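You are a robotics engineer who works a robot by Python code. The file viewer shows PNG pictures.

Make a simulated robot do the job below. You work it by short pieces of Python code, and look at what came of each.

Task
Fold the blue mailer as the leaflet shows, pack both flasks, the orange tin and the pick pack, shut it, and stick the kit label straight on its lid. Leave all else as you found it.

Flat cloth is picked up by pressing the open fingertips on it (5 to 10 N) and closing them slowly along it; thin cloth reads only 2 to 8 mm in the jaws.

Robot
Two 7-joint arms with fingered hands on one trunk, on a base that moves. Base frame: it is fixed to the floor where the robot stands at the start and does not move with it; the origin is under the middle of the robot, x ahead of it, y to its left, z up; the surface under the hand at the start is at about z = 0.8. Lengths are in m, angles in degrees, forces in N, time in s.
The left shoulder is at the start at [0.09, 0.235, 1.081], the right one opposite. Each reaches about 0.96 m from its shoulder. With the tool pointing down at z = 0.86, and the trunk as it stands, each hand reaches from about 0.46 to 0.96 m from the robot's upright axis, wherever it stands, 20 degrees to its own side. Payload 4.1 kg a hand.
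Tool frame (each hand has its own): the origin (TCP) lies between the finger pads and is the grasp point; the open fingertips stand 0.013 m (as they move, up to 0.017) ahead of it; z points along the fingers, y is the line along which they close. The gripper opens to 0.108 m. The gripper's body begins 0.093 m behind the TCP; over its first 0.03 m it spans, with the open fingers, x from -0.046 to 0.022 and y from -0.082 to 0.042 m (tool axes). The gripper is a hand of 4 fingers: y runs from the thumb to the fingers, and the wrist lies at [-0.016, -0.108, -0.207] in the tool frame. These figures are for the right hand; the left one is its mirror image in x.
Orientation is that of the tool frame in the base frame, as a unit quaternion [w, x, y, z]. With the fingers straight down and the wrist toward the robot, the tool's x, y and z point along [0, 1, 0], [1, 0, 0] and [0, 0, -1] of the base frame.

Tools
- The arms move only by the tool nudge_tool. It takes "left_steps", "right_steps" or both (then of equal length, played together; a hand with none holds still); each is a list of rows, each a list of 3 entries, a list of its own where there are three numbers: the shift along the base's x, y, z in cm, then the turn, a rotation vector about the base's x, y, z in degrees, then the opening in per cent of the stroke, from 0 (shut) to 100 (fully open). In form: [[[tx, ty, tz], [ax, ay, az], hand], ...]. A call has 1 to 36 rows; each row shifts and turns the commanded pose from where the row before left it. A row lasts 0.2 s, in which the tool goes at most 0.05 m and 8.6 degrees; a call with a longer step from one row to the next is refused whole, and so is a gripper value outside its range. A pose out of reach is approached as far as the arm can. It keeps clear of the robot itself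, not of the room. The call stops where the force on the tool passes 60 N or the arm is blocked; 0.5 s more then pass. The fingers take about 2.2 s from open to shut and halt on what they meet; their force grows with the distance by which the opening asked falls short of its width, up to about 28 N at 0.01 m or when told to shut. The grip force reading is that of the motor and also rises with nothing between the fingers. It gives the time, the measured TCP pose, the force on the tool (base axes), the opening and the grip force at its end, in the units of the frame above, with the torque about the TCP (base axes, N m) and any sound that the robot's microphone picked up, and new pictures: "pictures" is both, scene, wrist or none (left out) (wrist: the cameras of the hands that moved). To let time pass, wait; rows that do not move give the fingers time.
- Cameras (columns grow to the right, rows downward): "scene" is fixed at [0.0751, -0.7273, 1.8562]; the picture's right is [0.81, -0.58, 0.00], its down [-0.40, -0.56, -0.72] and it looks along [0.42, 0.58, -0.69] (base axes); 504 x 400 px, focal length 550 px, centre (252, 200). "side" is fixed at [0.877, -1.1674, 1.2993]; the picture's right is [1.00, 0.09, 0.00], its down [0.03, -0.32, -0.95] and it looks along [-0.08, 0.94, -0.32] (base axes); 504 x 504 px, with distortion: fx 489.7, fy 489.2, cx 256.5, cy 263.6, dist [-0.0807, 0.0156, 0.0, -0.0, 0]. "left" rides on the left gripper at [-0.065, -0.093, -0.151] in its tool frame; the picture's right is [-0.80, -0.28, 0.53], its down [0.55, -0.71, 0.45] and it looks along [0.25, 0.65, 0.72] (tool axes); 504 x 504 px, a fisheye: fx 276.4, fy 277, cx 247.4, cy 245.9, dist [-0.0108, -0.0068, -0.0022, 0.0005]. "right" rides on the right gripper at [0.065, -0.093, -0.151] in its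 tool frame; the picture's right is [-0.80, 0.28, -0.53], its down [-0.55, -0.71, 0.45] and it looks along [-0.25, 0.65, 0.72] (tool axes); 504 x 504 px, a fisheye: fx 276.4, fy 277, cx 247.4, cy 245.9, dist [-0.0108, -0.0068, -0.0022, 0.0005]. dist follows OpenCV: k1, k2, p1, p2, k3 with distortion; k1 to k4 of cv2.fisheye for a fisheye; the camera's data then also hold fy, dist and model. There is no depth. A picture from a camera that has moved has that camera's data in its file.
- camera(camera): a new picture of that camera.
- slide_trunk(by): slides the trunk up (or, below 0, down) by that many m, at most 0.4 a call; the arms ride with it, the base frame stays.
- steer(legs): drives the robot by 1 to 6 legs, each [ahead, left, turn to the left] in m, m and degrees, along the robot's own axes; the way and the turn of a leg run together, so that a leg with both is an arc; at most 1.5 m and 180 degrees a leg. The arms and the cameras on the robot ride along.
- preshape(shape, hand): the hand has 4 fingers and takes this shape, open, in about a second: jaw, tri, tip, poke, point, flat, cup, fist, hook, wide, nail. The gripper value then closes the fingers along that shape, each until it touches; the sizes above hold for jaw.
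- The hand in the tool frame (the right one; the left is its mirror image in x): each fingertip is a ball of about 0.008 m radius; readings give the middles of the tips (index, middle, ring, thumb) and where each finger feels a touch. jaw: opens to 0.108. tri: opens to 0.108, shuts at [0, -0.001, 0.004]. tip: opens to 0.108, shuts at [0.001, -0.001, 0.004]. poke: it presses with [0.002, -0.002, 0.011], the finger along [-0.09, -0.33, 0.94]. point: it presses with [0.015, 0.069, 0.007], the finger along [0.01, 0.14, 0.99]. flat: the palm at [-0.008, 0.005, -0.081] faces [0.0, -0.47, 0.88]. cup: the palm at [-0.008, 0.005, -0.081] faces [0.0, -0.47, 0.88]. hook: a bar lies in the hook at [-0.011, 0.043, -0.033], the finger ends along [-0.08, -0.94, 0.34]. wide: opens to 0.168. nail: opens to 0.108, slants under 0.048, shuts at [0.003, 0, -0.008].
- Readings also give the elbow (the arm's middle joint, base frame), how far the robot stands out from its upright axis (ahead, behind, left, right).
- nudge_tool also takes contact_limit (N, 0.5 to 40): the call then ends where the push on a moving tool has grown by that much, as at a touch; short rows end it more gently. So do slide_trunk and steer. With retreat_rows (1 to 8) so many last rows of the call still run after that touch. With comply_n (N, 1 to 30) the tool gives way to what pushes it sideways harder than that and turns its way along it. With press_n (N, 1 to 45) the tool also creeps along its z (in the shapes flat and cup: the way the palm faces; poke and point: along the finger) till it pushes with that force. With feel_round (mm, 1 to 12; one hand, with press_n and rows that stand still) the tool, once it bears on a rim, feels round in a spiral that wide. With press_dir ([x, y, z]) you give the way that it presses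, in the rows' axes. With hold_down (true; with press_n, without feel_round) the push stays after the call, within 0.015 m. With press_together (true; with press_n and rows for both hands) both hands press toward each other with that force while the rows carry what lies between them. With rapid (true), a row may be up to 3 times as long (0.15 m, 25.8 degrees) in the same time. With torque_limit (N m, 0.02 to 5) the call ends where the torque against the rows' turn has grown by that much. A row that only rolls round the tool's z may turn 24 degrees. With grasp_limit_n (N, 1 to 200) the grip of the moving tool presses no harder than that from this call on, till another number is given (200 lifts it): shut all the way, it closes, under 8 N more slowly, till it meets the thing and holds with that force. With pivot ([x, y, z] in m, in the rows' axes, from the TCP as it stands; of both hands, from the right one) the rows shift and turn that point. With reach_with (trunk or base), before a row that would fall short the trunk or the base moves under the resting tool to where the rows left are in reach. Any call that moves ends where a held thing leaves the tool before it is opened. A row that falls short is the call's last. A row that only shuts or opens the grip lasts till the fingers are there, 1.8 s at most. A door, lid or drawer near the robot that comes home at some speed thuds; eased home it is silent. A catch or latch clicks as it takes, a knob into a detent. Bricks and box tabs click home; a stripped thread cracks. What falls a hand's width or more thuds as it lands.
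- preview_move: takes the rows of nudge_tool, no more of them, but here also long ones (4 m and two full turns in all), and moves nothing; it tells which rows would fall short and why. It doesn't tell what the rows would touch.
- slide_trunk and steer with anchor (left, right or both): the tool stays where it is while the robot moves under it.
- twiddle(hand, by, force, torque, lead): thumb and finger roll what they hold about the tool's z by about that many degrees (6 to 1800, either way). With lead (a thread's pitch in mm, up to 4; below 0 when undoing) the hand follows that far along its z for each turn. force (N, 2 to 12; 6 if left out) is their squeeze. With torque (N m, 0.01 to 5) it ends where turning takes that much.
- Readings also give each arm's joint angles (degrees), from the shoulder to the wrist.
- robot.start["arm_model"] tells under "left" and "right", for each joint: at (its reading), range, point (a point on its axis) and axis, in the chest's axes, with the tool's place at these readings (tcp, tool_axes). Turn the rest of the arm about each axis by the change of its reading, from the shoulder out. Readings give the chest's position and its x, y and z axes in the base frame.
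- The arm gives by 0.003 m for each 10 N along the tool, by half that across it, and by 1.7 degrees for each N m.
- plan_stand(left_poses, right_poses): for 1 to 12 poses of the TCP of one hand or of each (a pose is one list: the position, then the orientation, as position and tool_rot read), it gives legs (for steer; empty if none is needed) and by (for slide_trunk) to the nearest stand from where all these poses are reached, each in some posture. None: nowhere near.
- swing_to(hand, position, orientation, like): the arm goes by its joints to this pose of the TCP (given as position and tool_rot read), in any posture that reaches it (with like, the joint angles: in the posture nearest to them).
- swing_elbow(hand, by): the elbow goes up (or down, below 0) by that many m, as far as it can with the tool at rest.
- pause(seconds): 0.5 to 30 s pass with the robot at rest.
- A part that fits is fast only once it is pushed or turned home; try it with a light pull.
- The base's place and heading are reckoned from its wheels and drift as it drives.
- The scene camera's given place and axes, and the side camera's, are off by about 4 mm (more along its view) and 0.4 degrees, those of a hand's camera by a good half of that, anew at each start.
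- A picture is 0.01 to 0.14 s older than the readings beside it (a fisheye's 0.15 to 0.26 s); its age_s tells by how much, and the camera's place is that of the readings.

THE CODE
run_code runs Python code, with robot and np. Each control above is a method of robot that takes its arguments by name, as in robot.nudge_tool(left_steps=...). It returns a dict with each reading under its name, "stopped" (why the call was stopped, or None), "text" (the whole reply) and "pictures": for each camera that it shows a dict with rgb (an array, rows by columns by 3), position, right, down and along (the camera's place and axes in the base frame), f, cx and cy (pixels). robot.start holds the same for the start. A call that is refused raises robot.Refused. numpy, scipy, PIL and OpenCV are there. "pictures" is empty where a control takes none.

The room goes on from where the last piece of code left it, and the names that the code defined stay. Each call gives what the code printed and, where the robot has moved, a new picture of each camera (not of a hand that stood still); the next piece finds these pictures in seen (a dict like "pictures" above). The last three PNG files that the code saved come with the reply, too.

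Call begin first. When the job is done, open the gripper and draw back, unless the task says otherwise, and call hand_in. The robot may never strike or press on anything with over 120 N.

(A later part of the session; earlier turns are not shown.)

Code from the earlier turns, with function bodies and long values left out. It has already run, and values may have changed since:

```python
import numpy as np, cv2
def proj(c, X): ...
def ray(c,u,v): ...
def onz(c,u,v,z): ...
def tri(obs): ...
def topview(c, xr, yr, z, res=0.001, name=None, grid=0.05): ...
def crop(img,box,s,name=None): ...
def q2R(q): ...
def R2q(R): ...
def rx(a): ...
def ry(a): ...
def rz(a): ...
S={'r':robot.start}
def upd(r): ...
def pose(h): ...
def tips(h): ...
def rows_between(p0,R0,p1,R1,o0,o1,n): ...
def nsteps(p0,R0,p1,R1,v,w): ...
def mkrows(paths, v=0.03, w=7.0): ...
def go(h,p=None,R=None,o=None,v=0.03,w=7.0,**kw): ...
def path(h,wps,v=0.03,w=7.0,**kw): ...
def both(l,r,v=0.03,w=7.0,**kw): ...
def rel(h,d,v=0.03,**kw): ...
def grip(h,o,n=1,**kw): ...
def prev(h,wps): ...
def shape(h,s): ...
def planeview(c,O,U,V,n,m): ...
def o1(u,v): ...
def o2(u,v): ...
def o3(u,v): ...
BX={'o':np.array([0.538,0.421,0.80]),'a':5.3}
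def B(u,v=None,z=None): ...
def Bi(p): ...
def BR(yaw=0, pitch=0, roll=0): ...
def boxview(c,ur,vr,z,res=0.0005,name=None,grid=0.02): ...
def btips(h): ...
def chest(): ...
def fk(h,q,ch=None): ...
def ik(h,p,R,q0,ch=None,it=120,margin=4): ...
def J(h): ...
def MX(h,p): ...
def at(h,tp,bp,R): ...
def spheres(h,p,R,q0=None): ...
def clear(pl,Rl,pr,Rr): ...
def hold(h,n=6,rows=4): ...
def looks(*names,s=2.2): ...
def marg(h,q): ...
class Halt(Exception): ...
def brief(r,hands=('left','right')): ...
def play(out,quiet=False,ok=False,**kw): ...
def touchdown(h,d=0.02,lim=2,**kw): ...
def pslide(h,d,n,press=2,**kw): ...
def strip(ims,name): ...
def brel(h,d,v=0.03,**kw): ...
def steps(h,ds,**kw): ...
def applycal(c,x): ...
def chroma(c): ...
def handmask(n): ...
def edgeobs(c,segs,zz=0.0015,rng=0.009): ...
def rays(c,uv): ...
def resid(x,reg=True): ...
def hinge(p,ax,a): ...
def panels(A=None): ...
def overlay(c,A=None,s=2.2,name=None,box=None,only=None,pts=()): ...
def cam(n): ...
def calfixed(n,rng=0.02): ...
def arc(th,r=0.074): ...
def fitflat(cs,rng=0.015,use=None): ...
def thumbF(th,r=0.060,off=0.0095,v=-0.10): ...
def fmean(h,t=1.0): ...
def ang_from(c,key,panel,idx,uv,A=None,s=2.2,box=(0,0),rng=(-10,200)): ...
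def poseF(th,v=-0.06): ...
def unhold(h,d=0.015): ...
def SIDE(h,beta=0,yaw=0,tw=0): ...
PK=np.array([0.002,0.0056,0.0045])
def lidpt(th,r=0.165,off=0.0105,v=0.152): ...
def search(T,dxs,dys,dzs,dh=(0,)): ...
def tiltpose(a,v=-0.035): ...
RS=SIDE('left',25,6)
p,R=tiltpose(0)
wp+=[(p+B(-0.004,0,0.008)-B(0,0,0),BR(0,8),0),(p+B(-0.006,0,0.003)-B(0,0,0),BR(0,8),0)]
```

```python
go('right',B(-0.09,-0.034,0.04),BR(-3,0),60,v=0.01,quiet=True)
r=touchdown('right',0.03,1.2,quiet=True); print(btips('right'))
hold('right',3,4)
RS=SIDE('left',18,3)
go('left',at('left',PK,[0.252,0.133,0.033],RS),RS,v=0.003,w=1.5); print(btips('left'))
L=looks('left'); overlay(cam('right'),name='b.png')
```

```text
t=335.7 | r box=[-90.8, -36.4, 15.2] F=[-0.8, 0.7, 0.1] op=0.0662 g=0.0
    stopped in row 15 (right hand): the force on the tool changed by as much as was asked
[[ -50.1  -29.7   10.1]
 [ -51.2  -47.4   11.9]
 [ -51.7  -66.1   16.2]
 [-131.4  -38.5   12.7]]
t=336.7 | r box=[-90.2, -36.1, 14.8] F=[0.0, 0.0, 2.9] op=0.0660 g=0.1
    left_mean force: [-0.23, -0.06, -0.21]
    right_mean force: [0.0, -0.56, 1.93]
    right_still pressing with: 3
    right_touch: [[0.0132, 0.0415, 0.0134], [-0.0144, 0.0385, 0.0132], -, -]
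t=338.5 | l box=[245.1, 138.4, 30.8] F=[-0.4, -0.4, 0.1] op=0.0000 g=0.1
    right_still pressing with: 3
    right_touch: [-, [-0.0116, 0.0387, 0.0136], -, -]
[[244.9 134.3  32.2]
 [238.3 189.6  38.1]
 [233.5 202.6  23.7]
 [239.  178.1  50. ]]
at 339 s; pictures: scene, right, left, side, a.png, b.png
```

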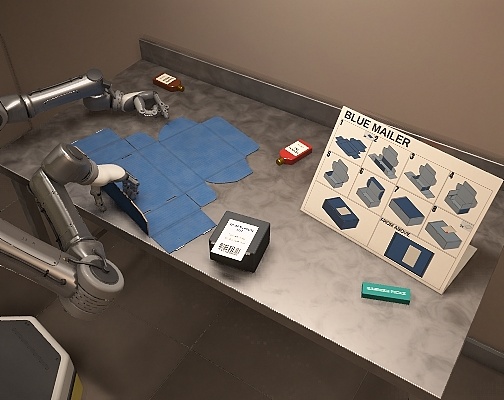

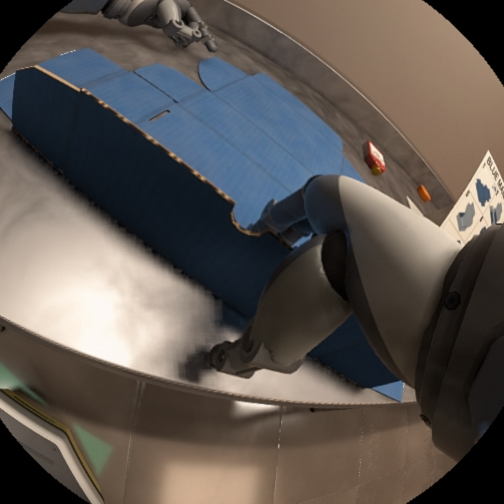

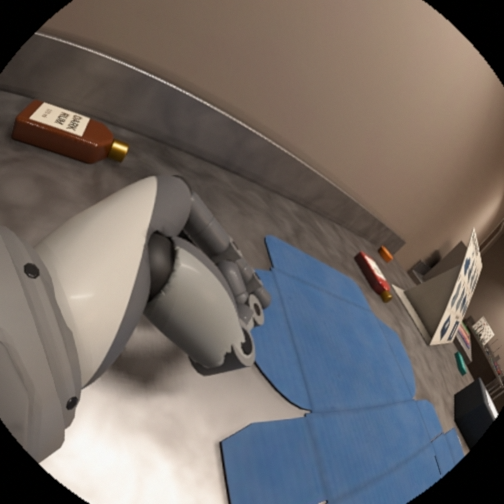

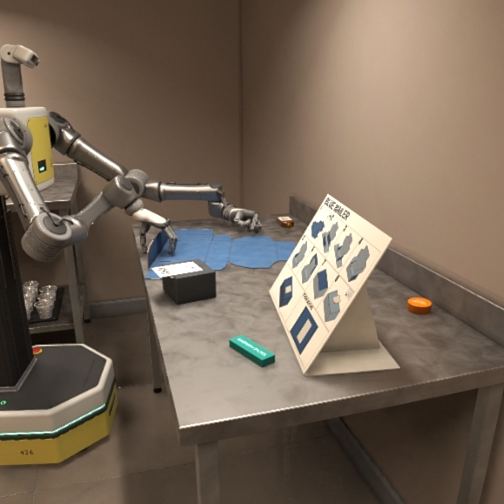

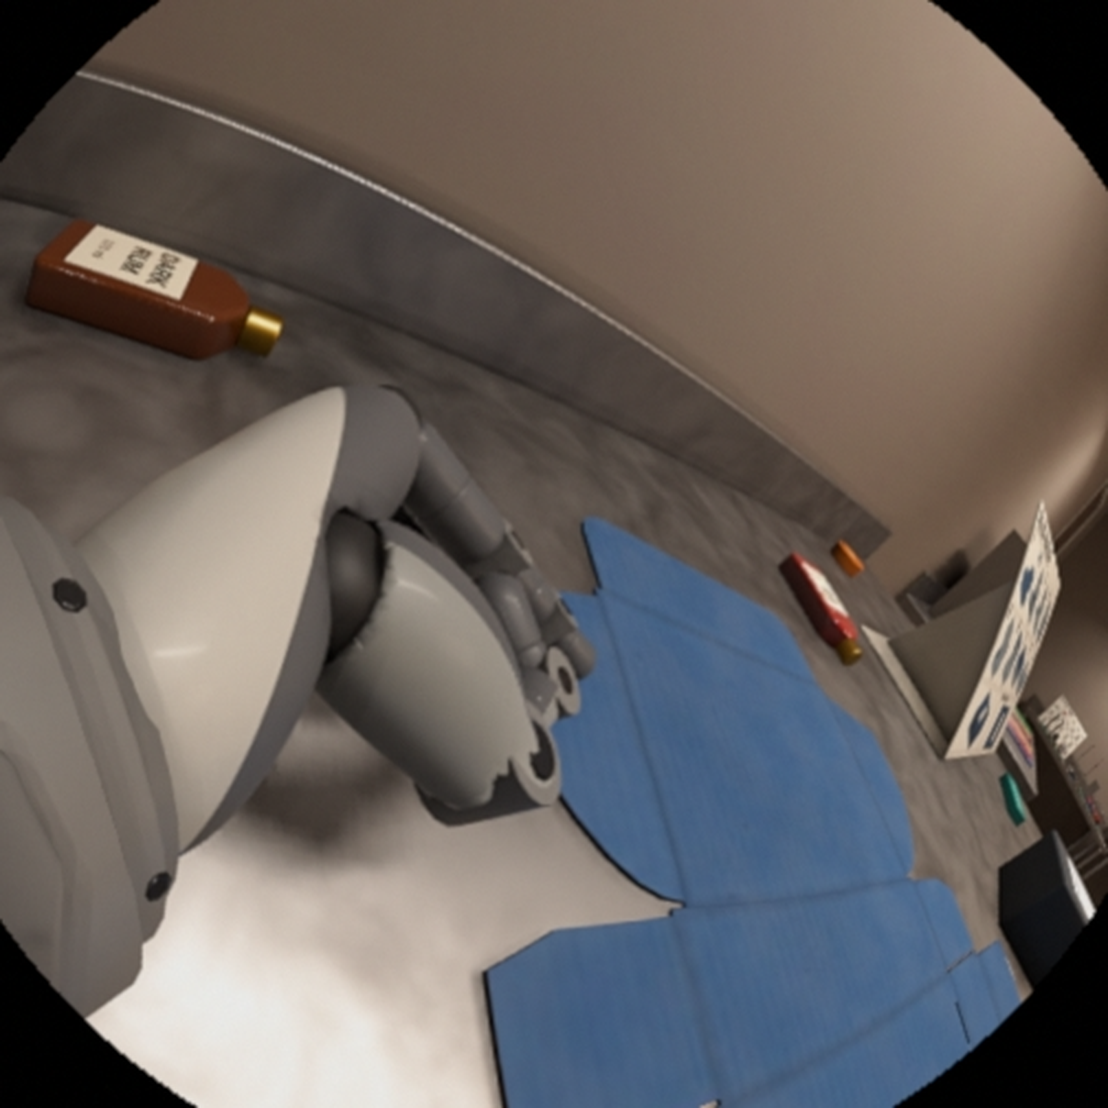

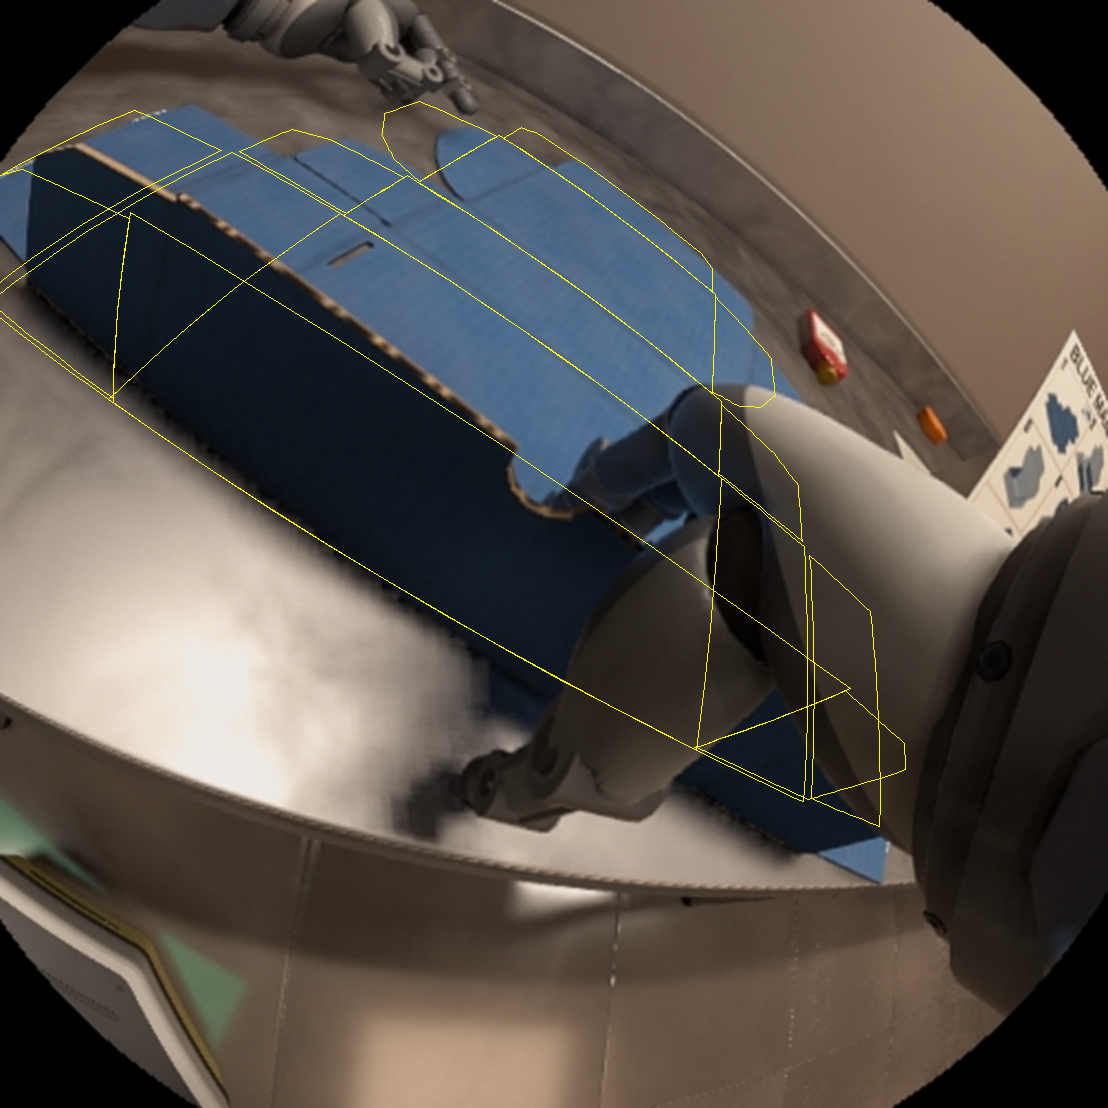

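```python
unhold('right'); go('right',B(-0.08,-0.05,0.13),BR(0,0),60,quiet=True)
go('left',at('left',PK,[0.22,0.25,0.11],RS),RS,quiet=True)
go('right',B(0.04,-0.2,0.17),BR(35),60,quiet=True); robot.pause(seconds=0.5)
cr=cam('right'); cl=cam('left')
BX['o']=B(-0.005,-0.012,0); BX['a']-=6.5
fitflat([cr,cl],0.02,use=range(4,12)); fitflat([cr,cl],0.01,use=range(4,12))
strip([overlay(cl,s=1.8),overlay(cr,s=1.8)],'a.png')
```

```text
fit 107 med 0.0007 {'o': array([0.4930266, 0.406683 , 0.8      ]), 'a': np.float64(5.030747716536528)}
fit 106 med 0.0007 {'o': array([0.49307881, 0.40684296, 0.8       ]), 'a': np.float64(5.042824257677461)}
at 344 s; pictures: scene, right, left, side, a.png
```

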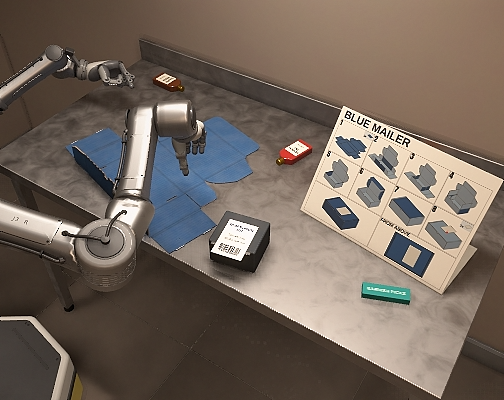

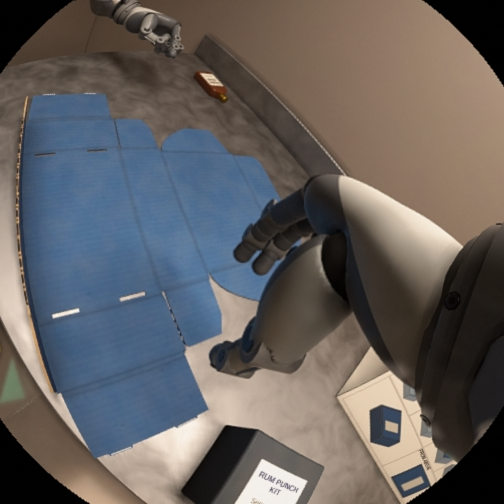

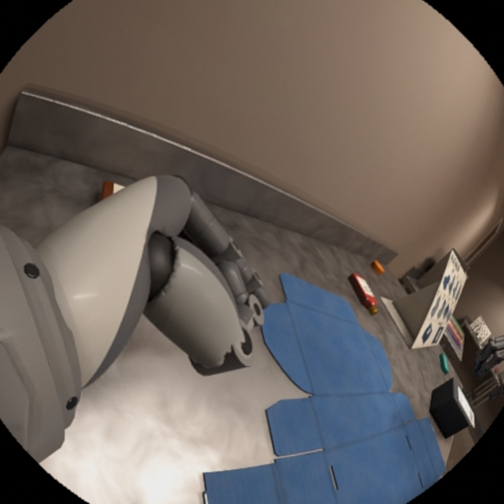

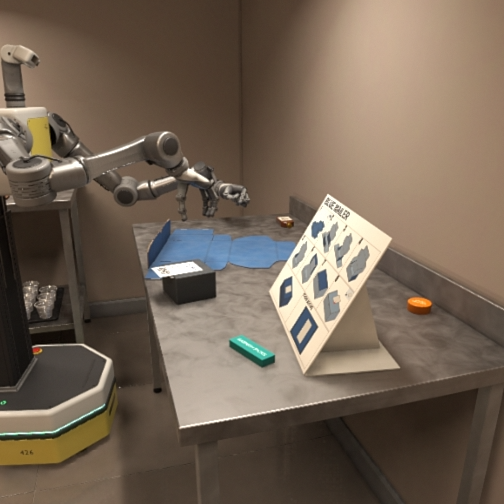

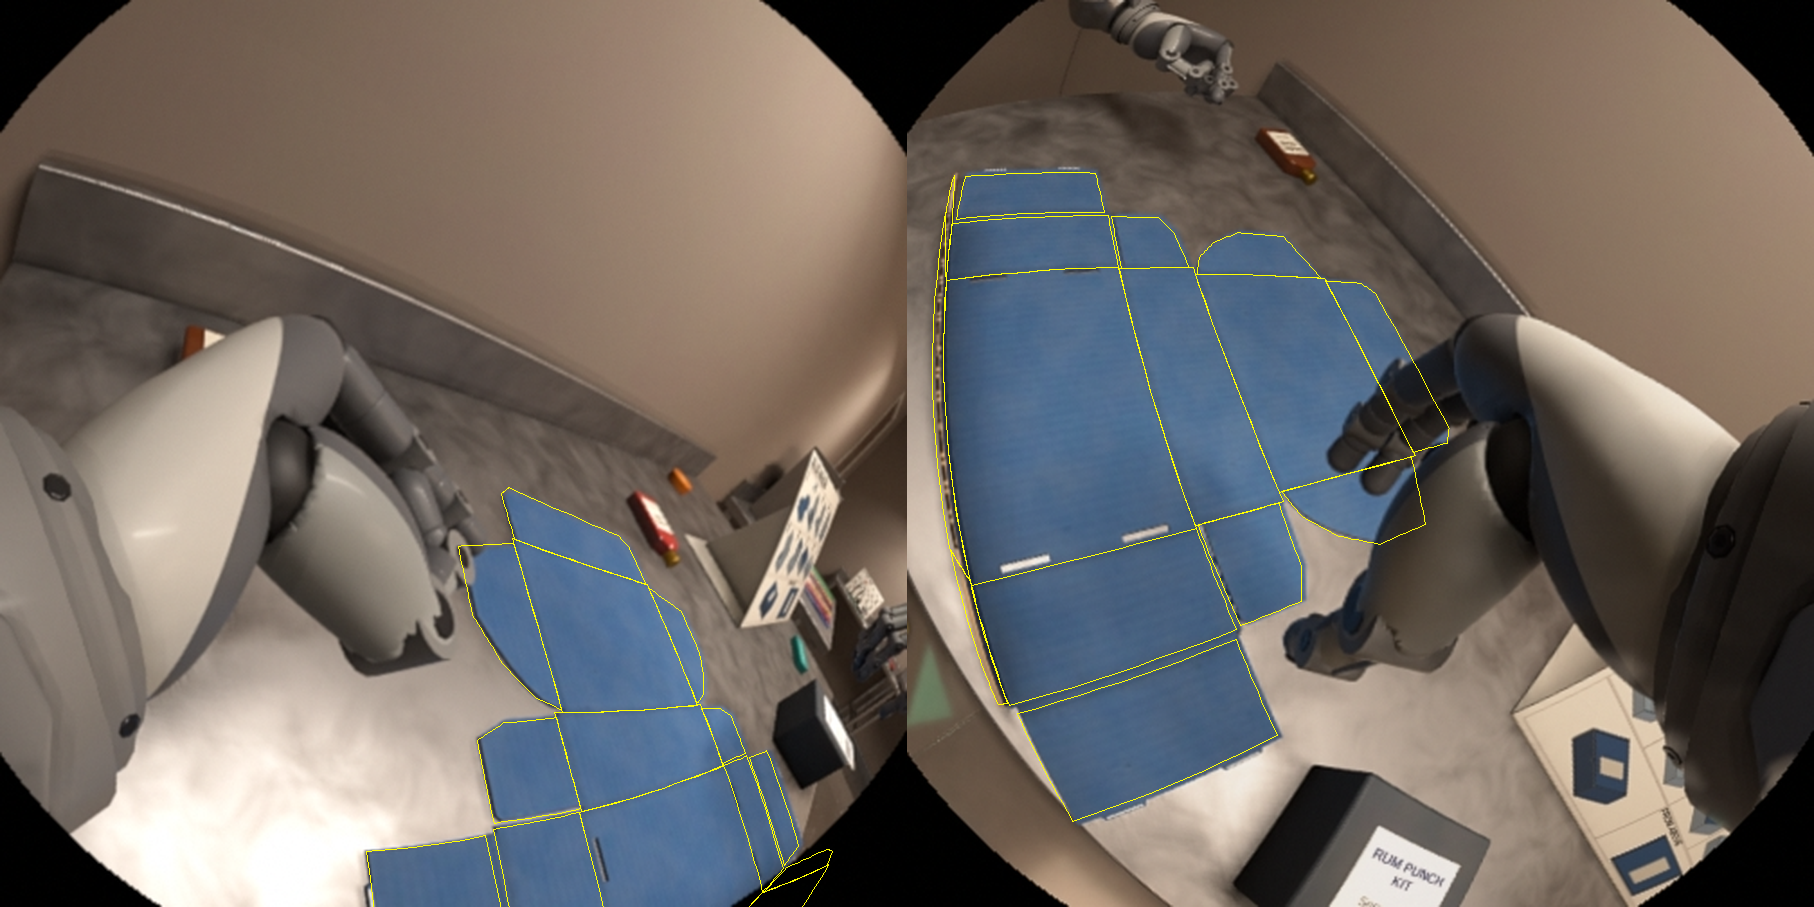

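```python
go('left',B(0.12,0.34,0.2),None,quiet=True)
def tiltpose(a,v=-0.035):
    piv=np.array([0.387,0,0]); q=np.array([-0.0785,v,0.056]); return B(piv+ry(a)@(q-piv)),BR(0,5-0.6*a)
p,R=tiltpose(0)
path('right',[(p+[0,0,0.08],R,50),(p,R,50)],v=0.02,quiet=True)
grip('right',0,2,grasp_limit_n=22,quiet=True)
go('right',*tiltpose(2),v=0.005,quiet=True)
BX['o']=np.array([0.502,0.452,0.8]); BX['a']=13.0
go('right',*tiltpose(2),v=0.003,w=0.6,quiet=True)
go('right',*tiltpose(0.2),v=0.003)
grip('right',50,1,quiet=True); robot.pause(seconds=0.5)
cr=cam('right'); cl=cam('left')
strip([overlay(cl,s=1.8),overlay(cr,s=1.8)],'a.png')
```

```text
t=359.4 | r box=[-77.4, -36.4, 54.3] F=[0.2, -1.4, 2.3] op=0.0000 g=22.1
    right_touch: [[0.0085, 0.0008, 0.0026], [-0.0096, -0.0009, 0.0033], [-0.0282, -0.0028, -0.0015], [0.001, -0.0031, 0.003]]
at 362 s; pictures: scene, right, left, side, a.png
```

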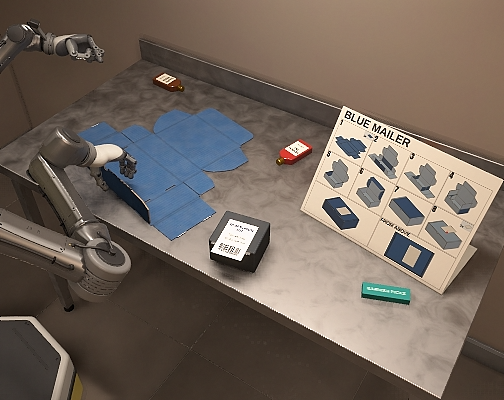

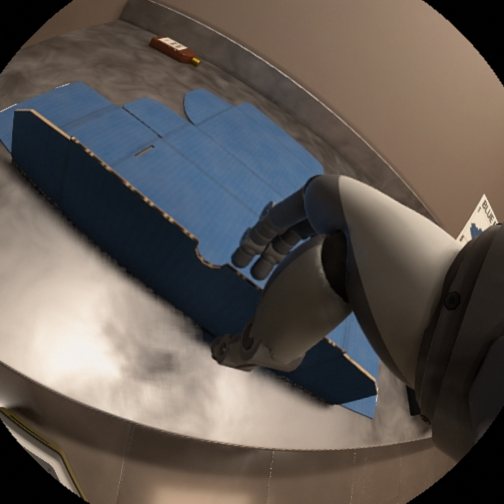

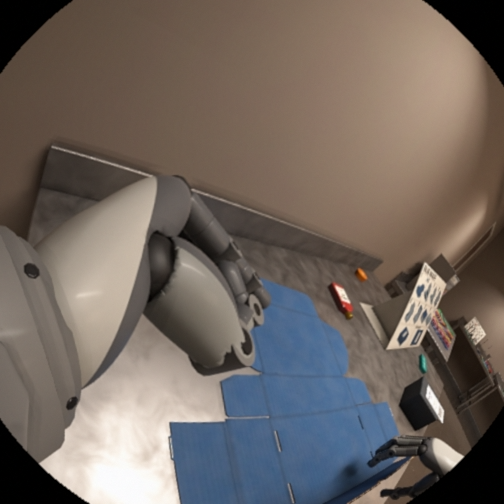

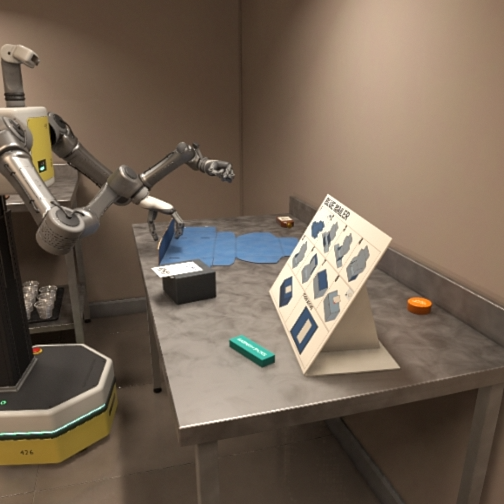

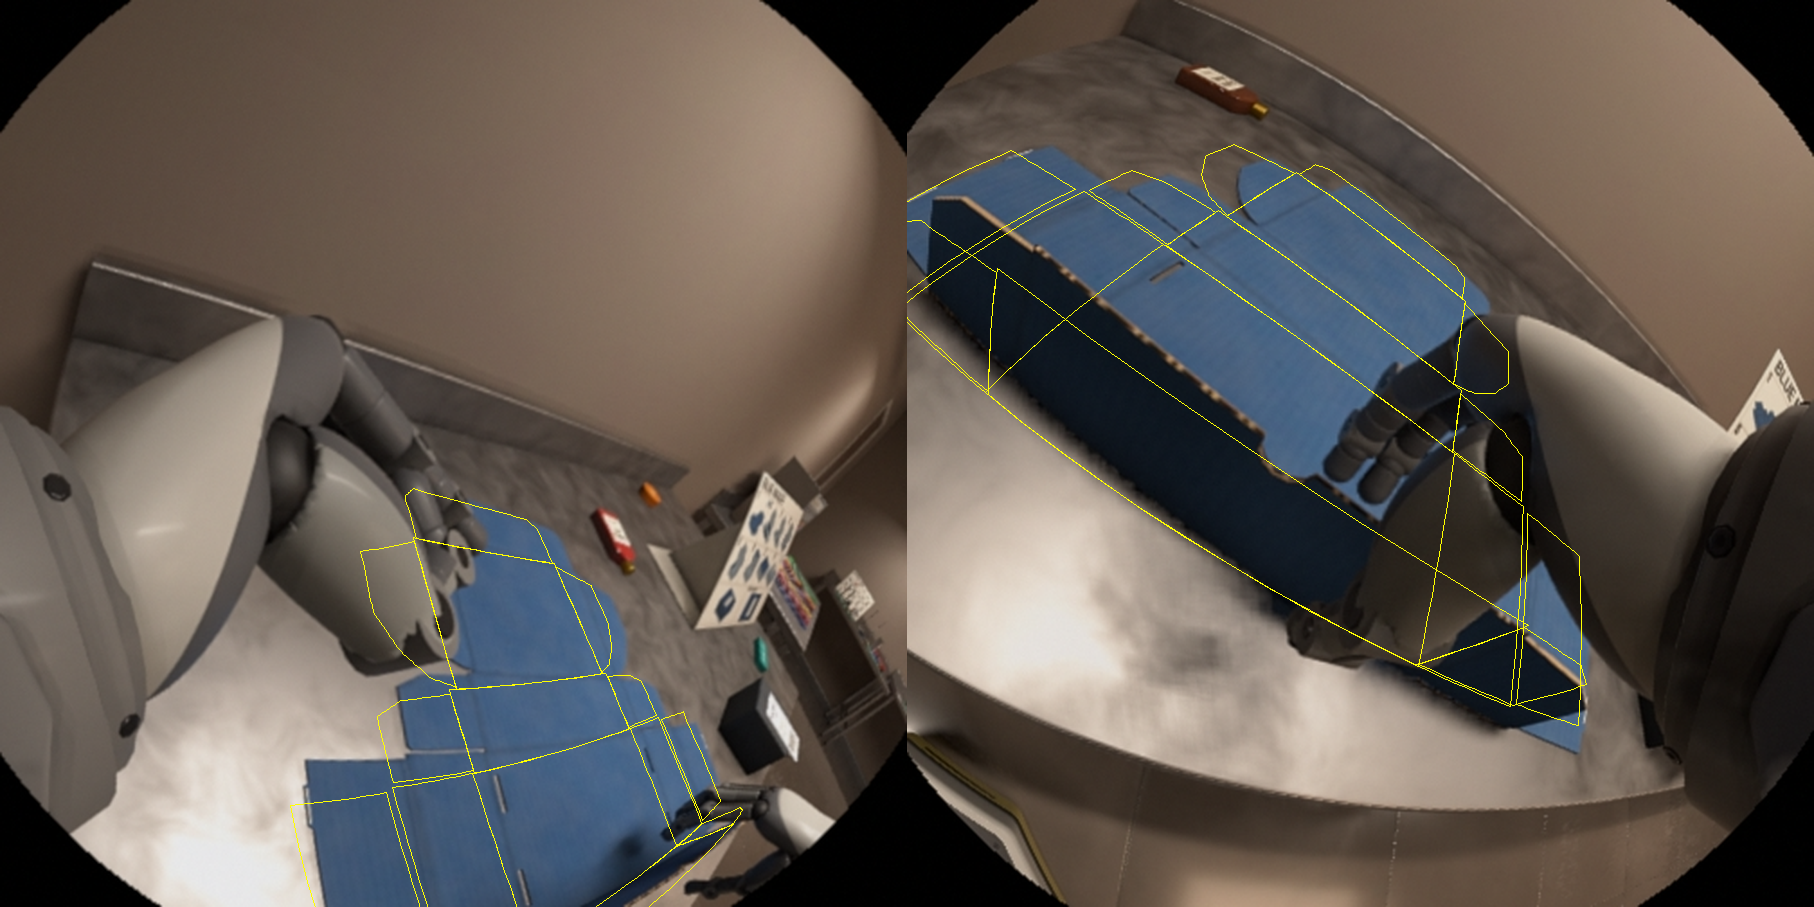

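```python
def fitpts(obs):
    X=np.array([Bi(onz(c,(u+.5)/s-.5,(v+.5)/s-.5,0.8+q[2])) for c,u,v,s,q in obs])[:,:2]; Q=np.array([o[4] for o in obs])[:,:2]
    a=Q-Q.mean(0); b=X-X.mean(0); th=np.degrees(np.arctan2((a[:,0]*b[:,1]-a[:,1]*b[:,0]).sum(),(a*b).sum()))
    t=X.mean(0)-rz(th)[:2,:2]@Q.mean(0); print('res',np.round((X-Q@rz(th)[:2,:2].T-t)*1e3,1).tolist()); BX['o']=B(t[0],t[1],0); BX['a']+=th; print(BX)
fitpts([(cl,500,792,1.8,(0.043,0.119,0.001)),(cl,523,888,1.8,(-0.043,0.119,0.001)),(cl,306,760,1.8,(0.0755,0.278,0.002)),(cl,650,760,1.8,(0.043,-0.119,0.001))])
fitflat([cr,cl],0.012,use=range(4,12))
strip([overlay(cl,s=1.8),overlay(cr,s=1.8)],'a.png')
RS=SIDE('left',25,8); RH=SIDE('left',5,2)
prev('left',[(at('left',PK,[0.24,0.22,0.08],RS),RS,None),(at('left',PK,[0.245,0.152,0.026],RS),RS,None),(at('left',PK,[0.25,0.15,0.072],RH),RH,None)]);
```

```text
res [[1.6, -0.1], [-0.8, 1.4], [-0.1, 3.7], [-0.8, -5.0]]
{'o': array([0.50865738, 0.44157429, 0.8       ]), 'a': np.float64(7.424351105318594)}
fit 81 med 0.0007 {'o': array([0.50773582, 0.44292857, 0.8       ]), 'a': np.float64(7.527941511140052)}
left hand would fall short: row 4 (row 4: the arm is stretched; short by 0.044 m and 21.0 degrees; the last pose is in reach with the trunk moved by -0.1 m; with reach_with the robot looks for a place from which the rows are in reach)
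left fingertips at the last pose, as now bent (base frame): [[0.732, 0.624, 0.874], [0.719, 0.678, 0.867], [0.713, 0.686, 0.85], [0.72, 0.669, 0.881]]
at 362 s; pictures: scene, side, a.png
```

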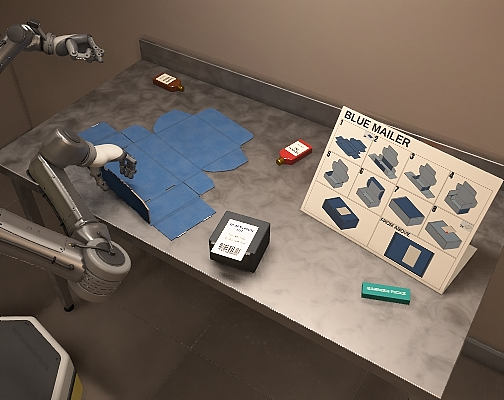

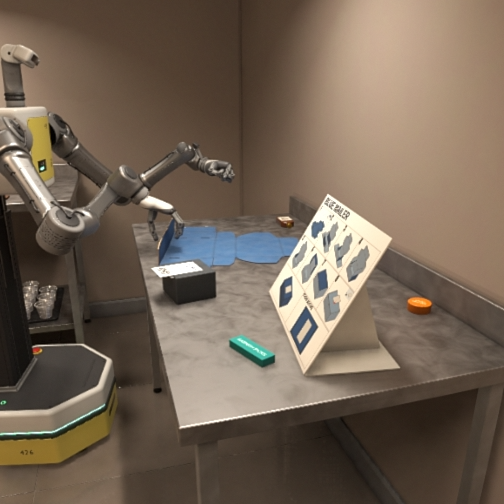

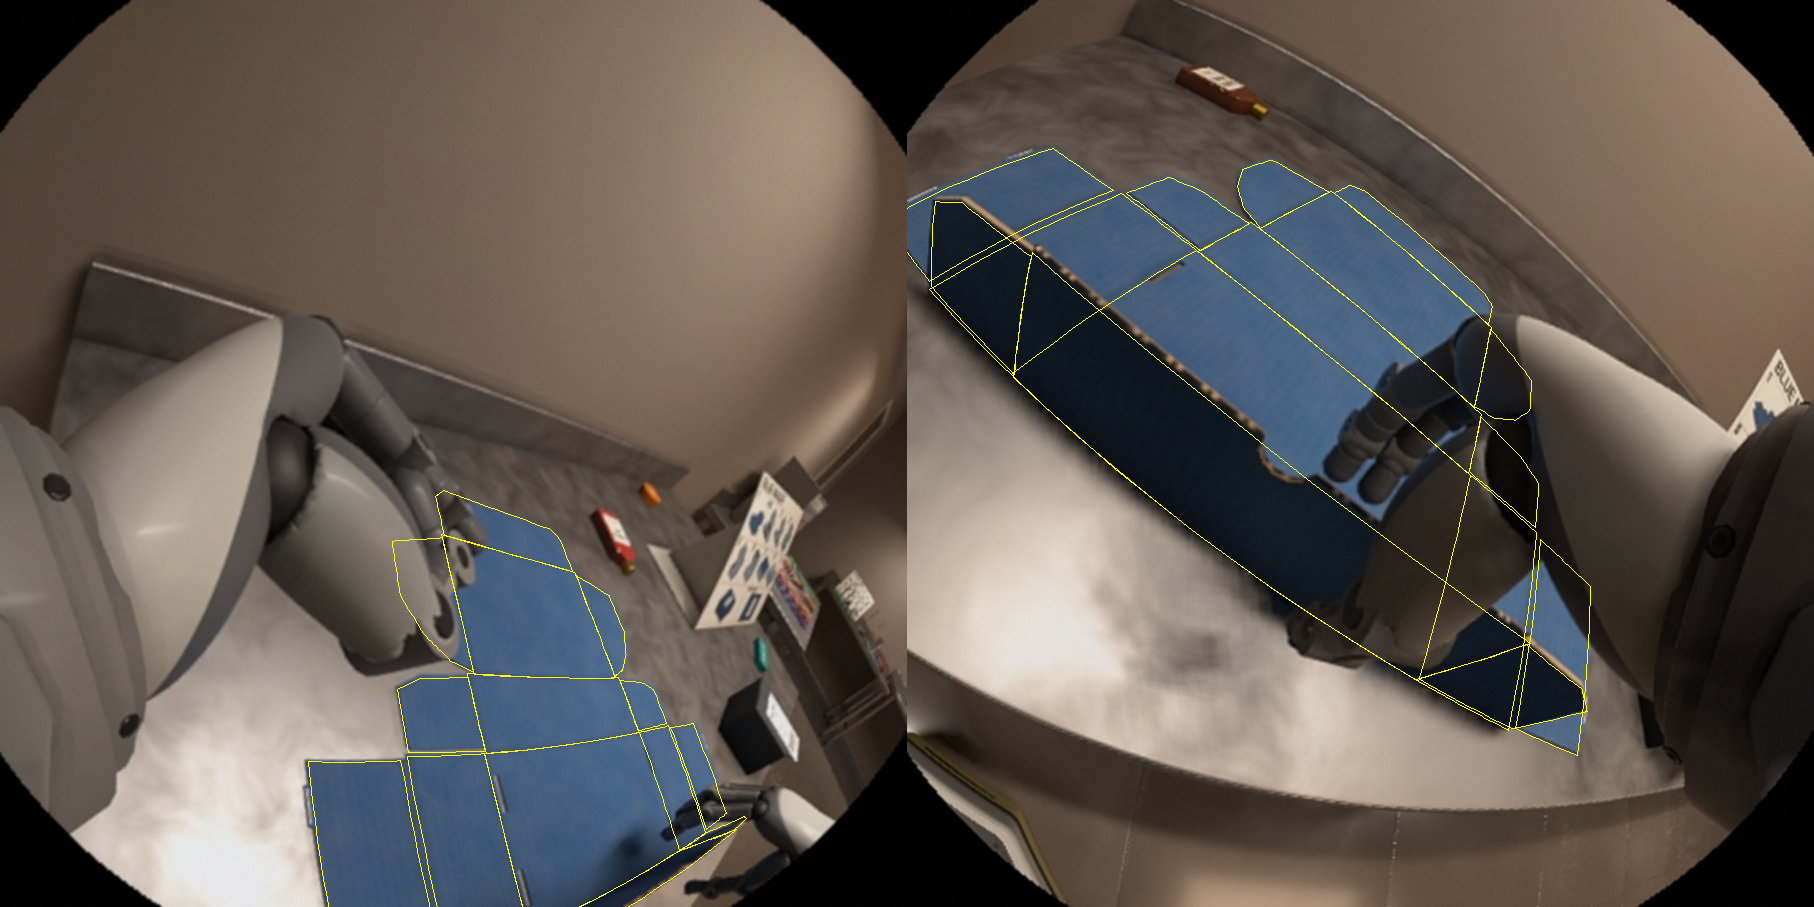

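```python
go('right',B(-0.07,-0.04,0.13),None,quiet=True)
go('right',B(0.0,-0.2,0.17),BR(35),60,quiet=True)
r=upd(robot.steer(legs=[[0.045,0.045,-2.0]])); print(r['robot x, y, heading'],r['stopped'])
r=upd(robot.slide_trunk(by=-0.02)); robot.pause(seconds=0.5)
go('left',at('left',PK,[0.2,0.27,0.14],RS),RS,quiet=True); robot.pause(seconds=0.5)
cr=cam('right'); cl=cam('left')
fitflat([cr,cl],0.012,use=range(4,12))
RS=SIDE('left',25,8); RH=SIDE('left',5,4)
prev('left',[(at('left',PK,[0.24,0.22,0.08],RS),RS,None),(at('left',PK,[0.245,0.152,0.026],RS),RS,None),(at('left',PK,[0.255,0.15,0.072],RH),RH,None),(at('left',PK,lidpt(70),RH),RH,None),(at('left',PK,lidpt(130),RH),RH,None)]);
prev('right',[(tiltpose(0)[0]+[0,0,0.06],tiltpose(0)[1],None)]+[(*tiltpose(a),None) for a in (0,12,23,10)]+[(B(-0.08,0,0.015),BR(),None)]);
strip([overlay(cl,s=1.8),overlay(cr,s=1.8)],'a.png')
```

```text
[-0.0918, 0.4859, 8.9] None
fit 103 med 0.0007 {'o': array([0.50614179, 0.44441841, 0.8       ]), 'a': np.float64(7.255415029693521)}
every row is in reach
left fingertips at the last pose, as now bent (base frame): [[0.466, 0.596, 0.937], [0.451, 0.649, 0.93], [0.446, 0.658, 0.912], [0.453, 0.641, 0.944]]
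every row is in reach
right fingertips at the last pose, as now bent (base frame): [[0.464, 0.449, 0.812], [0.466, 0.43, 0.812], [0.469, 0.412, 0.816], [0.386, 0.426, 0.813]]
at 370 s; pictures: scene, right, left, side, a.png
```

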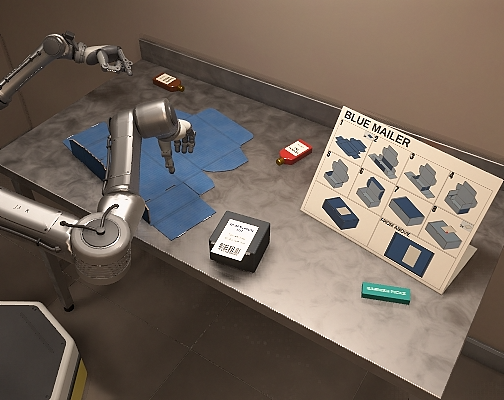

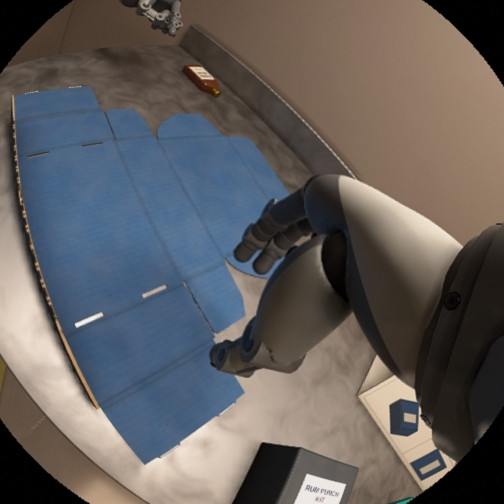

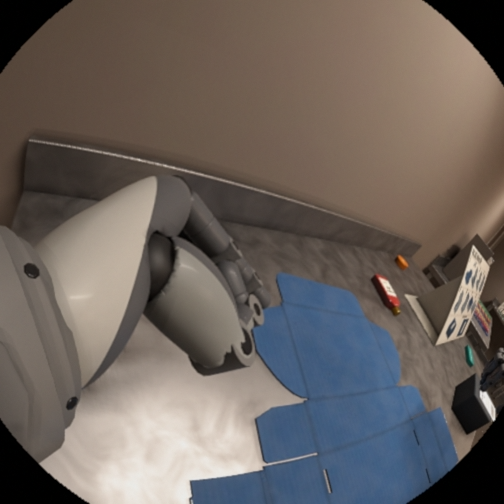

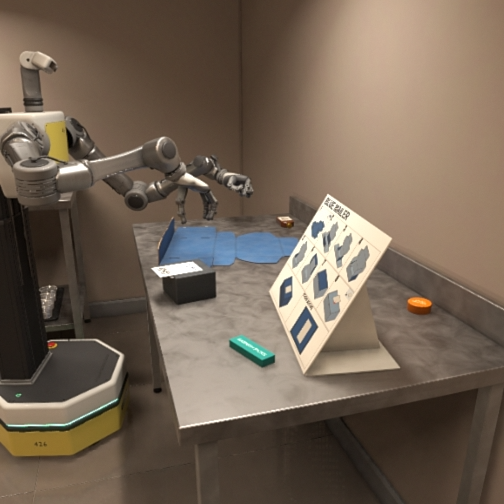

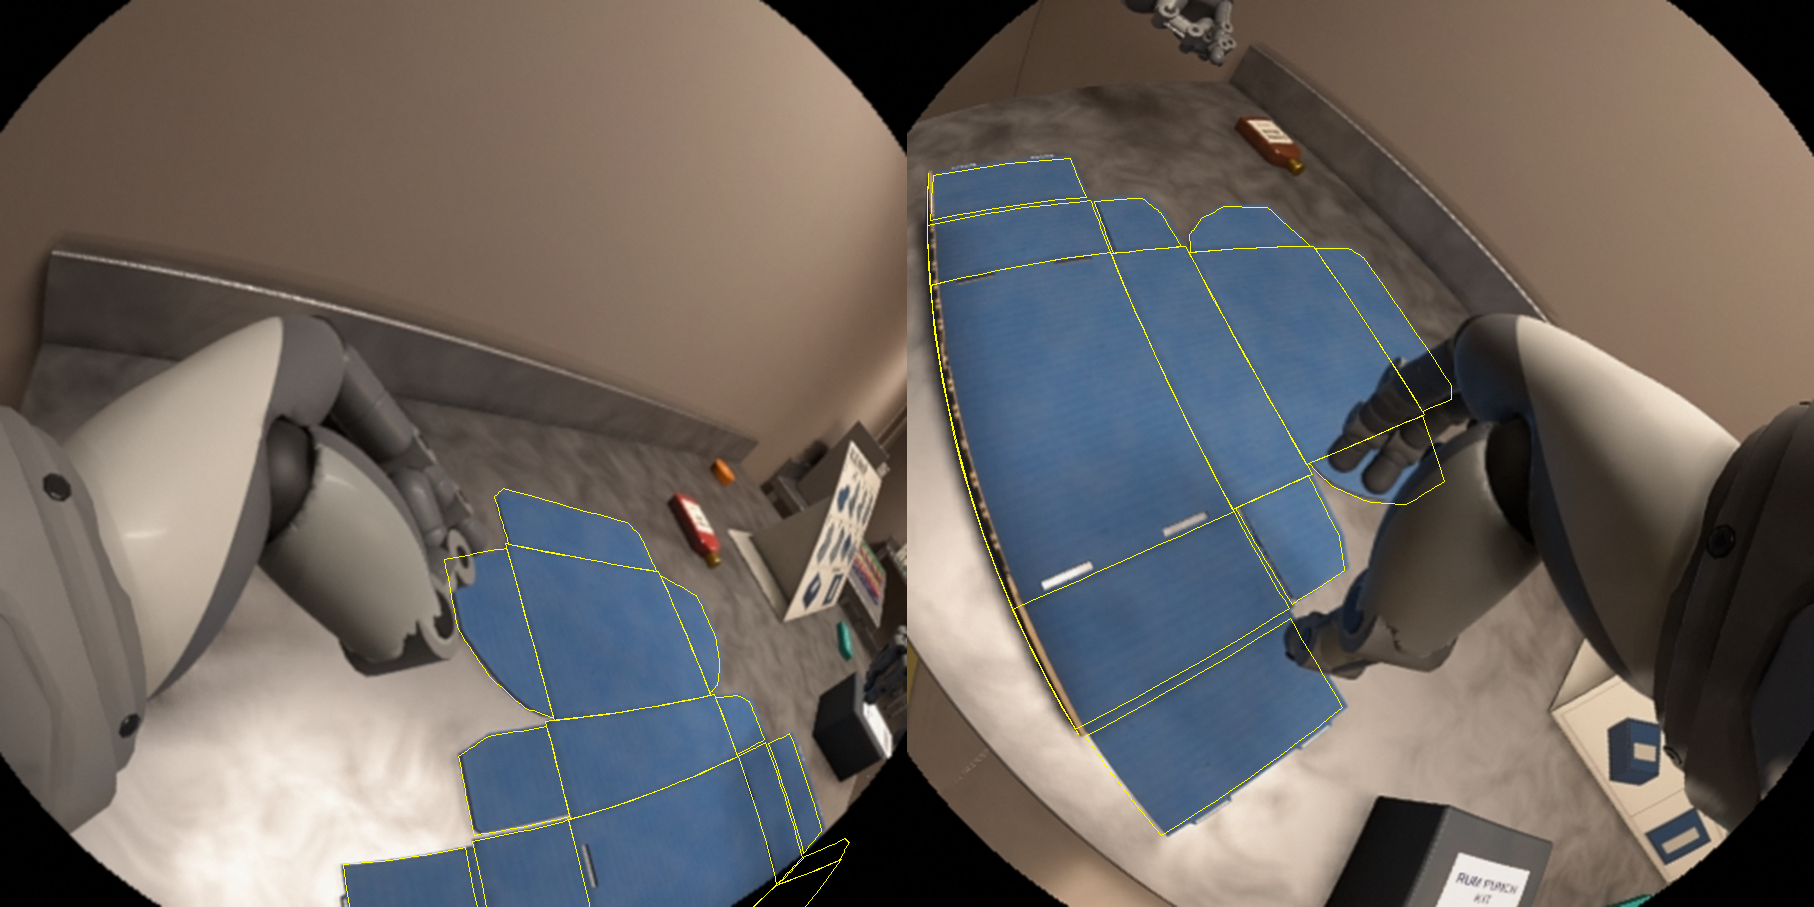

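```python
def fine(h,p,R,**kw):
    r=go(h,p,R,**kw)
    if np.linalg.norm(pose(h)[0]-p)>0.002: r=go(h,p,R,v=0.003,quiet=True)
    return r
shape('right','tri')
path('left',[(at('left',PK,[0.243,0.225,0.08],RS),RS,None)],quiet=True)
go('left',at('left',PK,[0.246,0.215,0.028],RS),RS,v=0.005,contact_limit=2,quiet=True)
p,R=tiltpose(0)
path('right',[(p+[0,0,0.09],R,50),(p,R,50)],v=0.02,quiet=True)
r=grip('right',0,2,grasp_limit_n=18); print(r['right_fingertips'])
path('right',[(*tiltpose(a),0) for a in np.arange(2,24.1,2)],v=0.012,quiet=True)
go('left',at('left',PK,[0.256,0.152,0.027],RS),RS,v=0.005,contact_limit=1.5,ok=True); print(btips('left'))
L=looks('left'); crop(cam('right'),(0,30,250,230),4.5,'b.png')
```

```text
t=377.3 | r box=[-70.7, -48.3, 147.1] F=[-0.4, 0.1, 0.6] op=0.0546 g=5.0
    right hand out of reach, approached as far as the arm can: row 10 (row 10: joint 4, 6 at its end (1 is at the shoulder); short by 0.018 m and 3.0 degrees)
Traceback (most recent call last):
  File "code55", line 10, in <module>
    path('right',[(p+[0,0,0.09],R,50),(p,R,50)],v=0.02,quiet=True)
    ~~~~^^^^^^^^^^^^^^^^^^^^^^^^^^^^^^^^^^^^^^^^^^^^^^^^^^^^^^^^^^
Halt: halt
at 377 s; pictures: scene, right, left, side
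```

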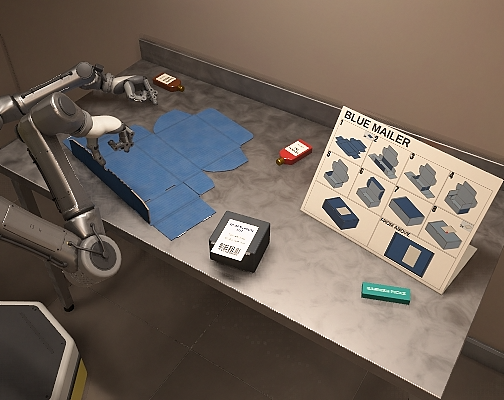

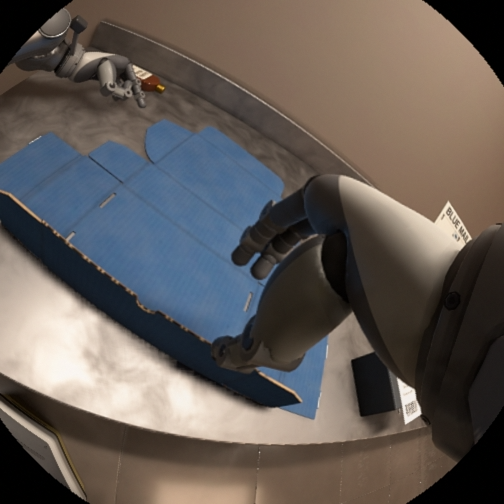

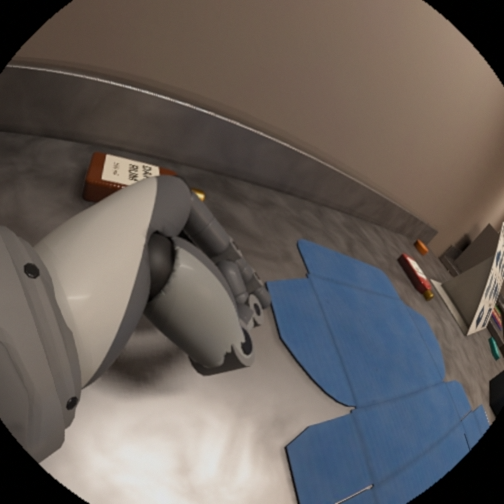

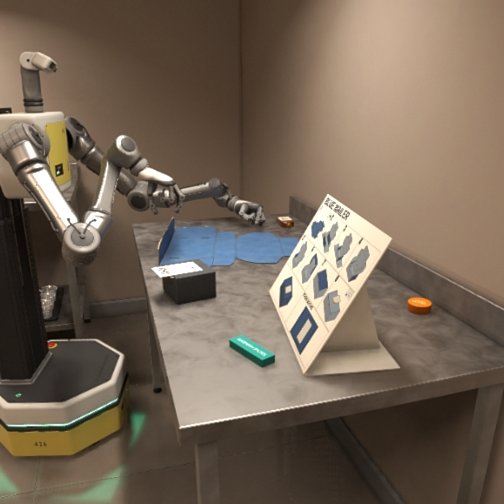

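```python
print(J('right'),S['r']['right_fingertips'])
def prevf(h,wps,v=0.03):
    out=mkrows({h:wps},v,7); r=robot.preview_move(**{h+'_steps':out[h][:36]}); print(len(out[h]),r['text'].split('\n')[0]); return r
for p0_,k,v_ in ((5,0.6,-0.035),(12,0.6,-0.035),(10,0.5,0.03),(15,0.6,-0.035)):
    def tp_(a):
        piv=np.array([0.387,0,0]); q=np.array([-0.0785,v_,0.056]); return B(piv+ry(a)@(q-piv)),BR(0,p0_-k*a)
    prevf('right',[(tp_(0)[0]+[0,0,0.045],tp_(0)[1],None)]+[(*tp_(a),None) for a in (0,6,12,18,24,12,0)])
```

```text
[  29.2   32.4  -31.5  144.4   17.9 -115.5   54.6] [[0.009, 0.036, 0.004], [-0.0097, 0.0345, 0.0037], [-0.0271, -0.0078, -0.06], [-0.0026, -0.0342, 0.0034]]
20 every row is in reach
20 every row is in reach
22 every row is in reach
20 every row is in reach
at 377 s; pictures: scene, side
```

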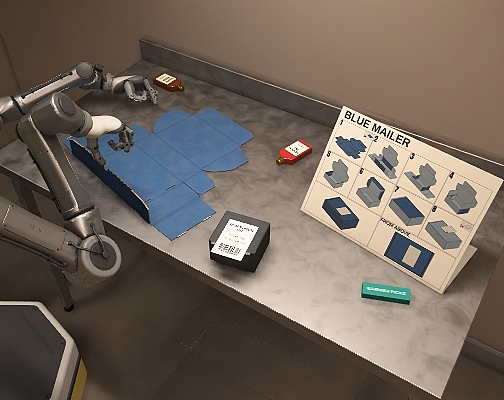

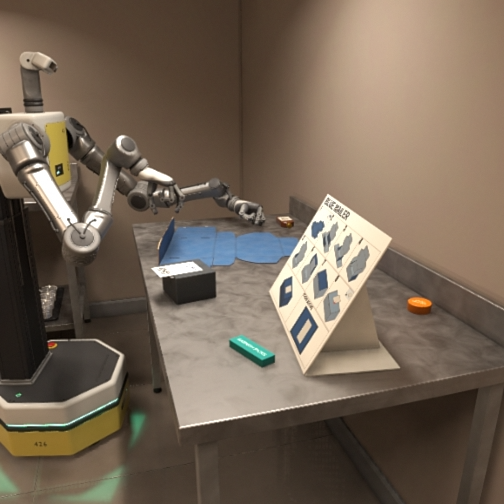

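```python
def tiltpose(a,v=-0.03):
    piv=np.array([0.387,0,0]); q=np.array([-0.0785,v,0.056]); return B(piv+ry(a)@(q-piv)),BR(0,10-0.6*a)
p,R=tiltpose(0)
path('right',[(p+[0,0,0.045],R,50),(p,R,50)],v=0.015,quiet=True)
r=grip('right',0,2,grasp_limit_n=18); print(r['right_fingertips'])
path('right',[(*tiltpose(a),0) for a in np.arange(2,24.1,2)],v=0.012,quiet=True); print(J('right'))
go('left',at('left',PK,[0.256,0.152,0.027],RS),RS,v=0.005,contact_limit=1.5,ok=True); print(btips('left'))
L=looks('left'); crop(cam('right'),(0,30,250,230),4.5,'b.png')
```

```text
t=382.9 | r box=[-75.7, -28.6, 54.6] F=[-0.9, -0.1, 1.2] op=0.0000 g=17.6
    left_mean force: [-0.04, 0.17, -0.02]
    right_mean force: [-0.18, 0.07, -0.03]
    right_touch: [[0.0081, -0.0038, 0.0025], [-0.011, -0.0027, 0.0025], -, [0.0007, -0.006, 0.0041]]
[[0.0088, 0.0018, 0.0041], [-0.0098, 0.0037, 0.003], [-0.0265, -0.0071, -0.068], [0.0012, -0.011, 0.0033]]
[  58.4   50.8  -39.   134.6   56.3 -110.2   77.9]
t=391.5 | l box=[251.8, 155.1, 26.9] F=[0.5, 0.4, -0.4] op=0.0000 g=0.0
    left_touch: [[-0.008, 0.0111, -0.0198], -, -, -]
    right_touch: [[0.0089, -0.0029, 0.0011], [-0.0099, -0.0018, 0.0019], -, [0.0017, -0.0065, 0.0039]]
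    the left forearm leant on something, up to 5 N
[[252.3 151.8  26.8]
 [241.  204.2  40.5]
 [234.7 218.4  28. ]
 [243.1 191.5  51. ]]
at 391 s; pictures: scene, right, left, side, a.png, b.png
```

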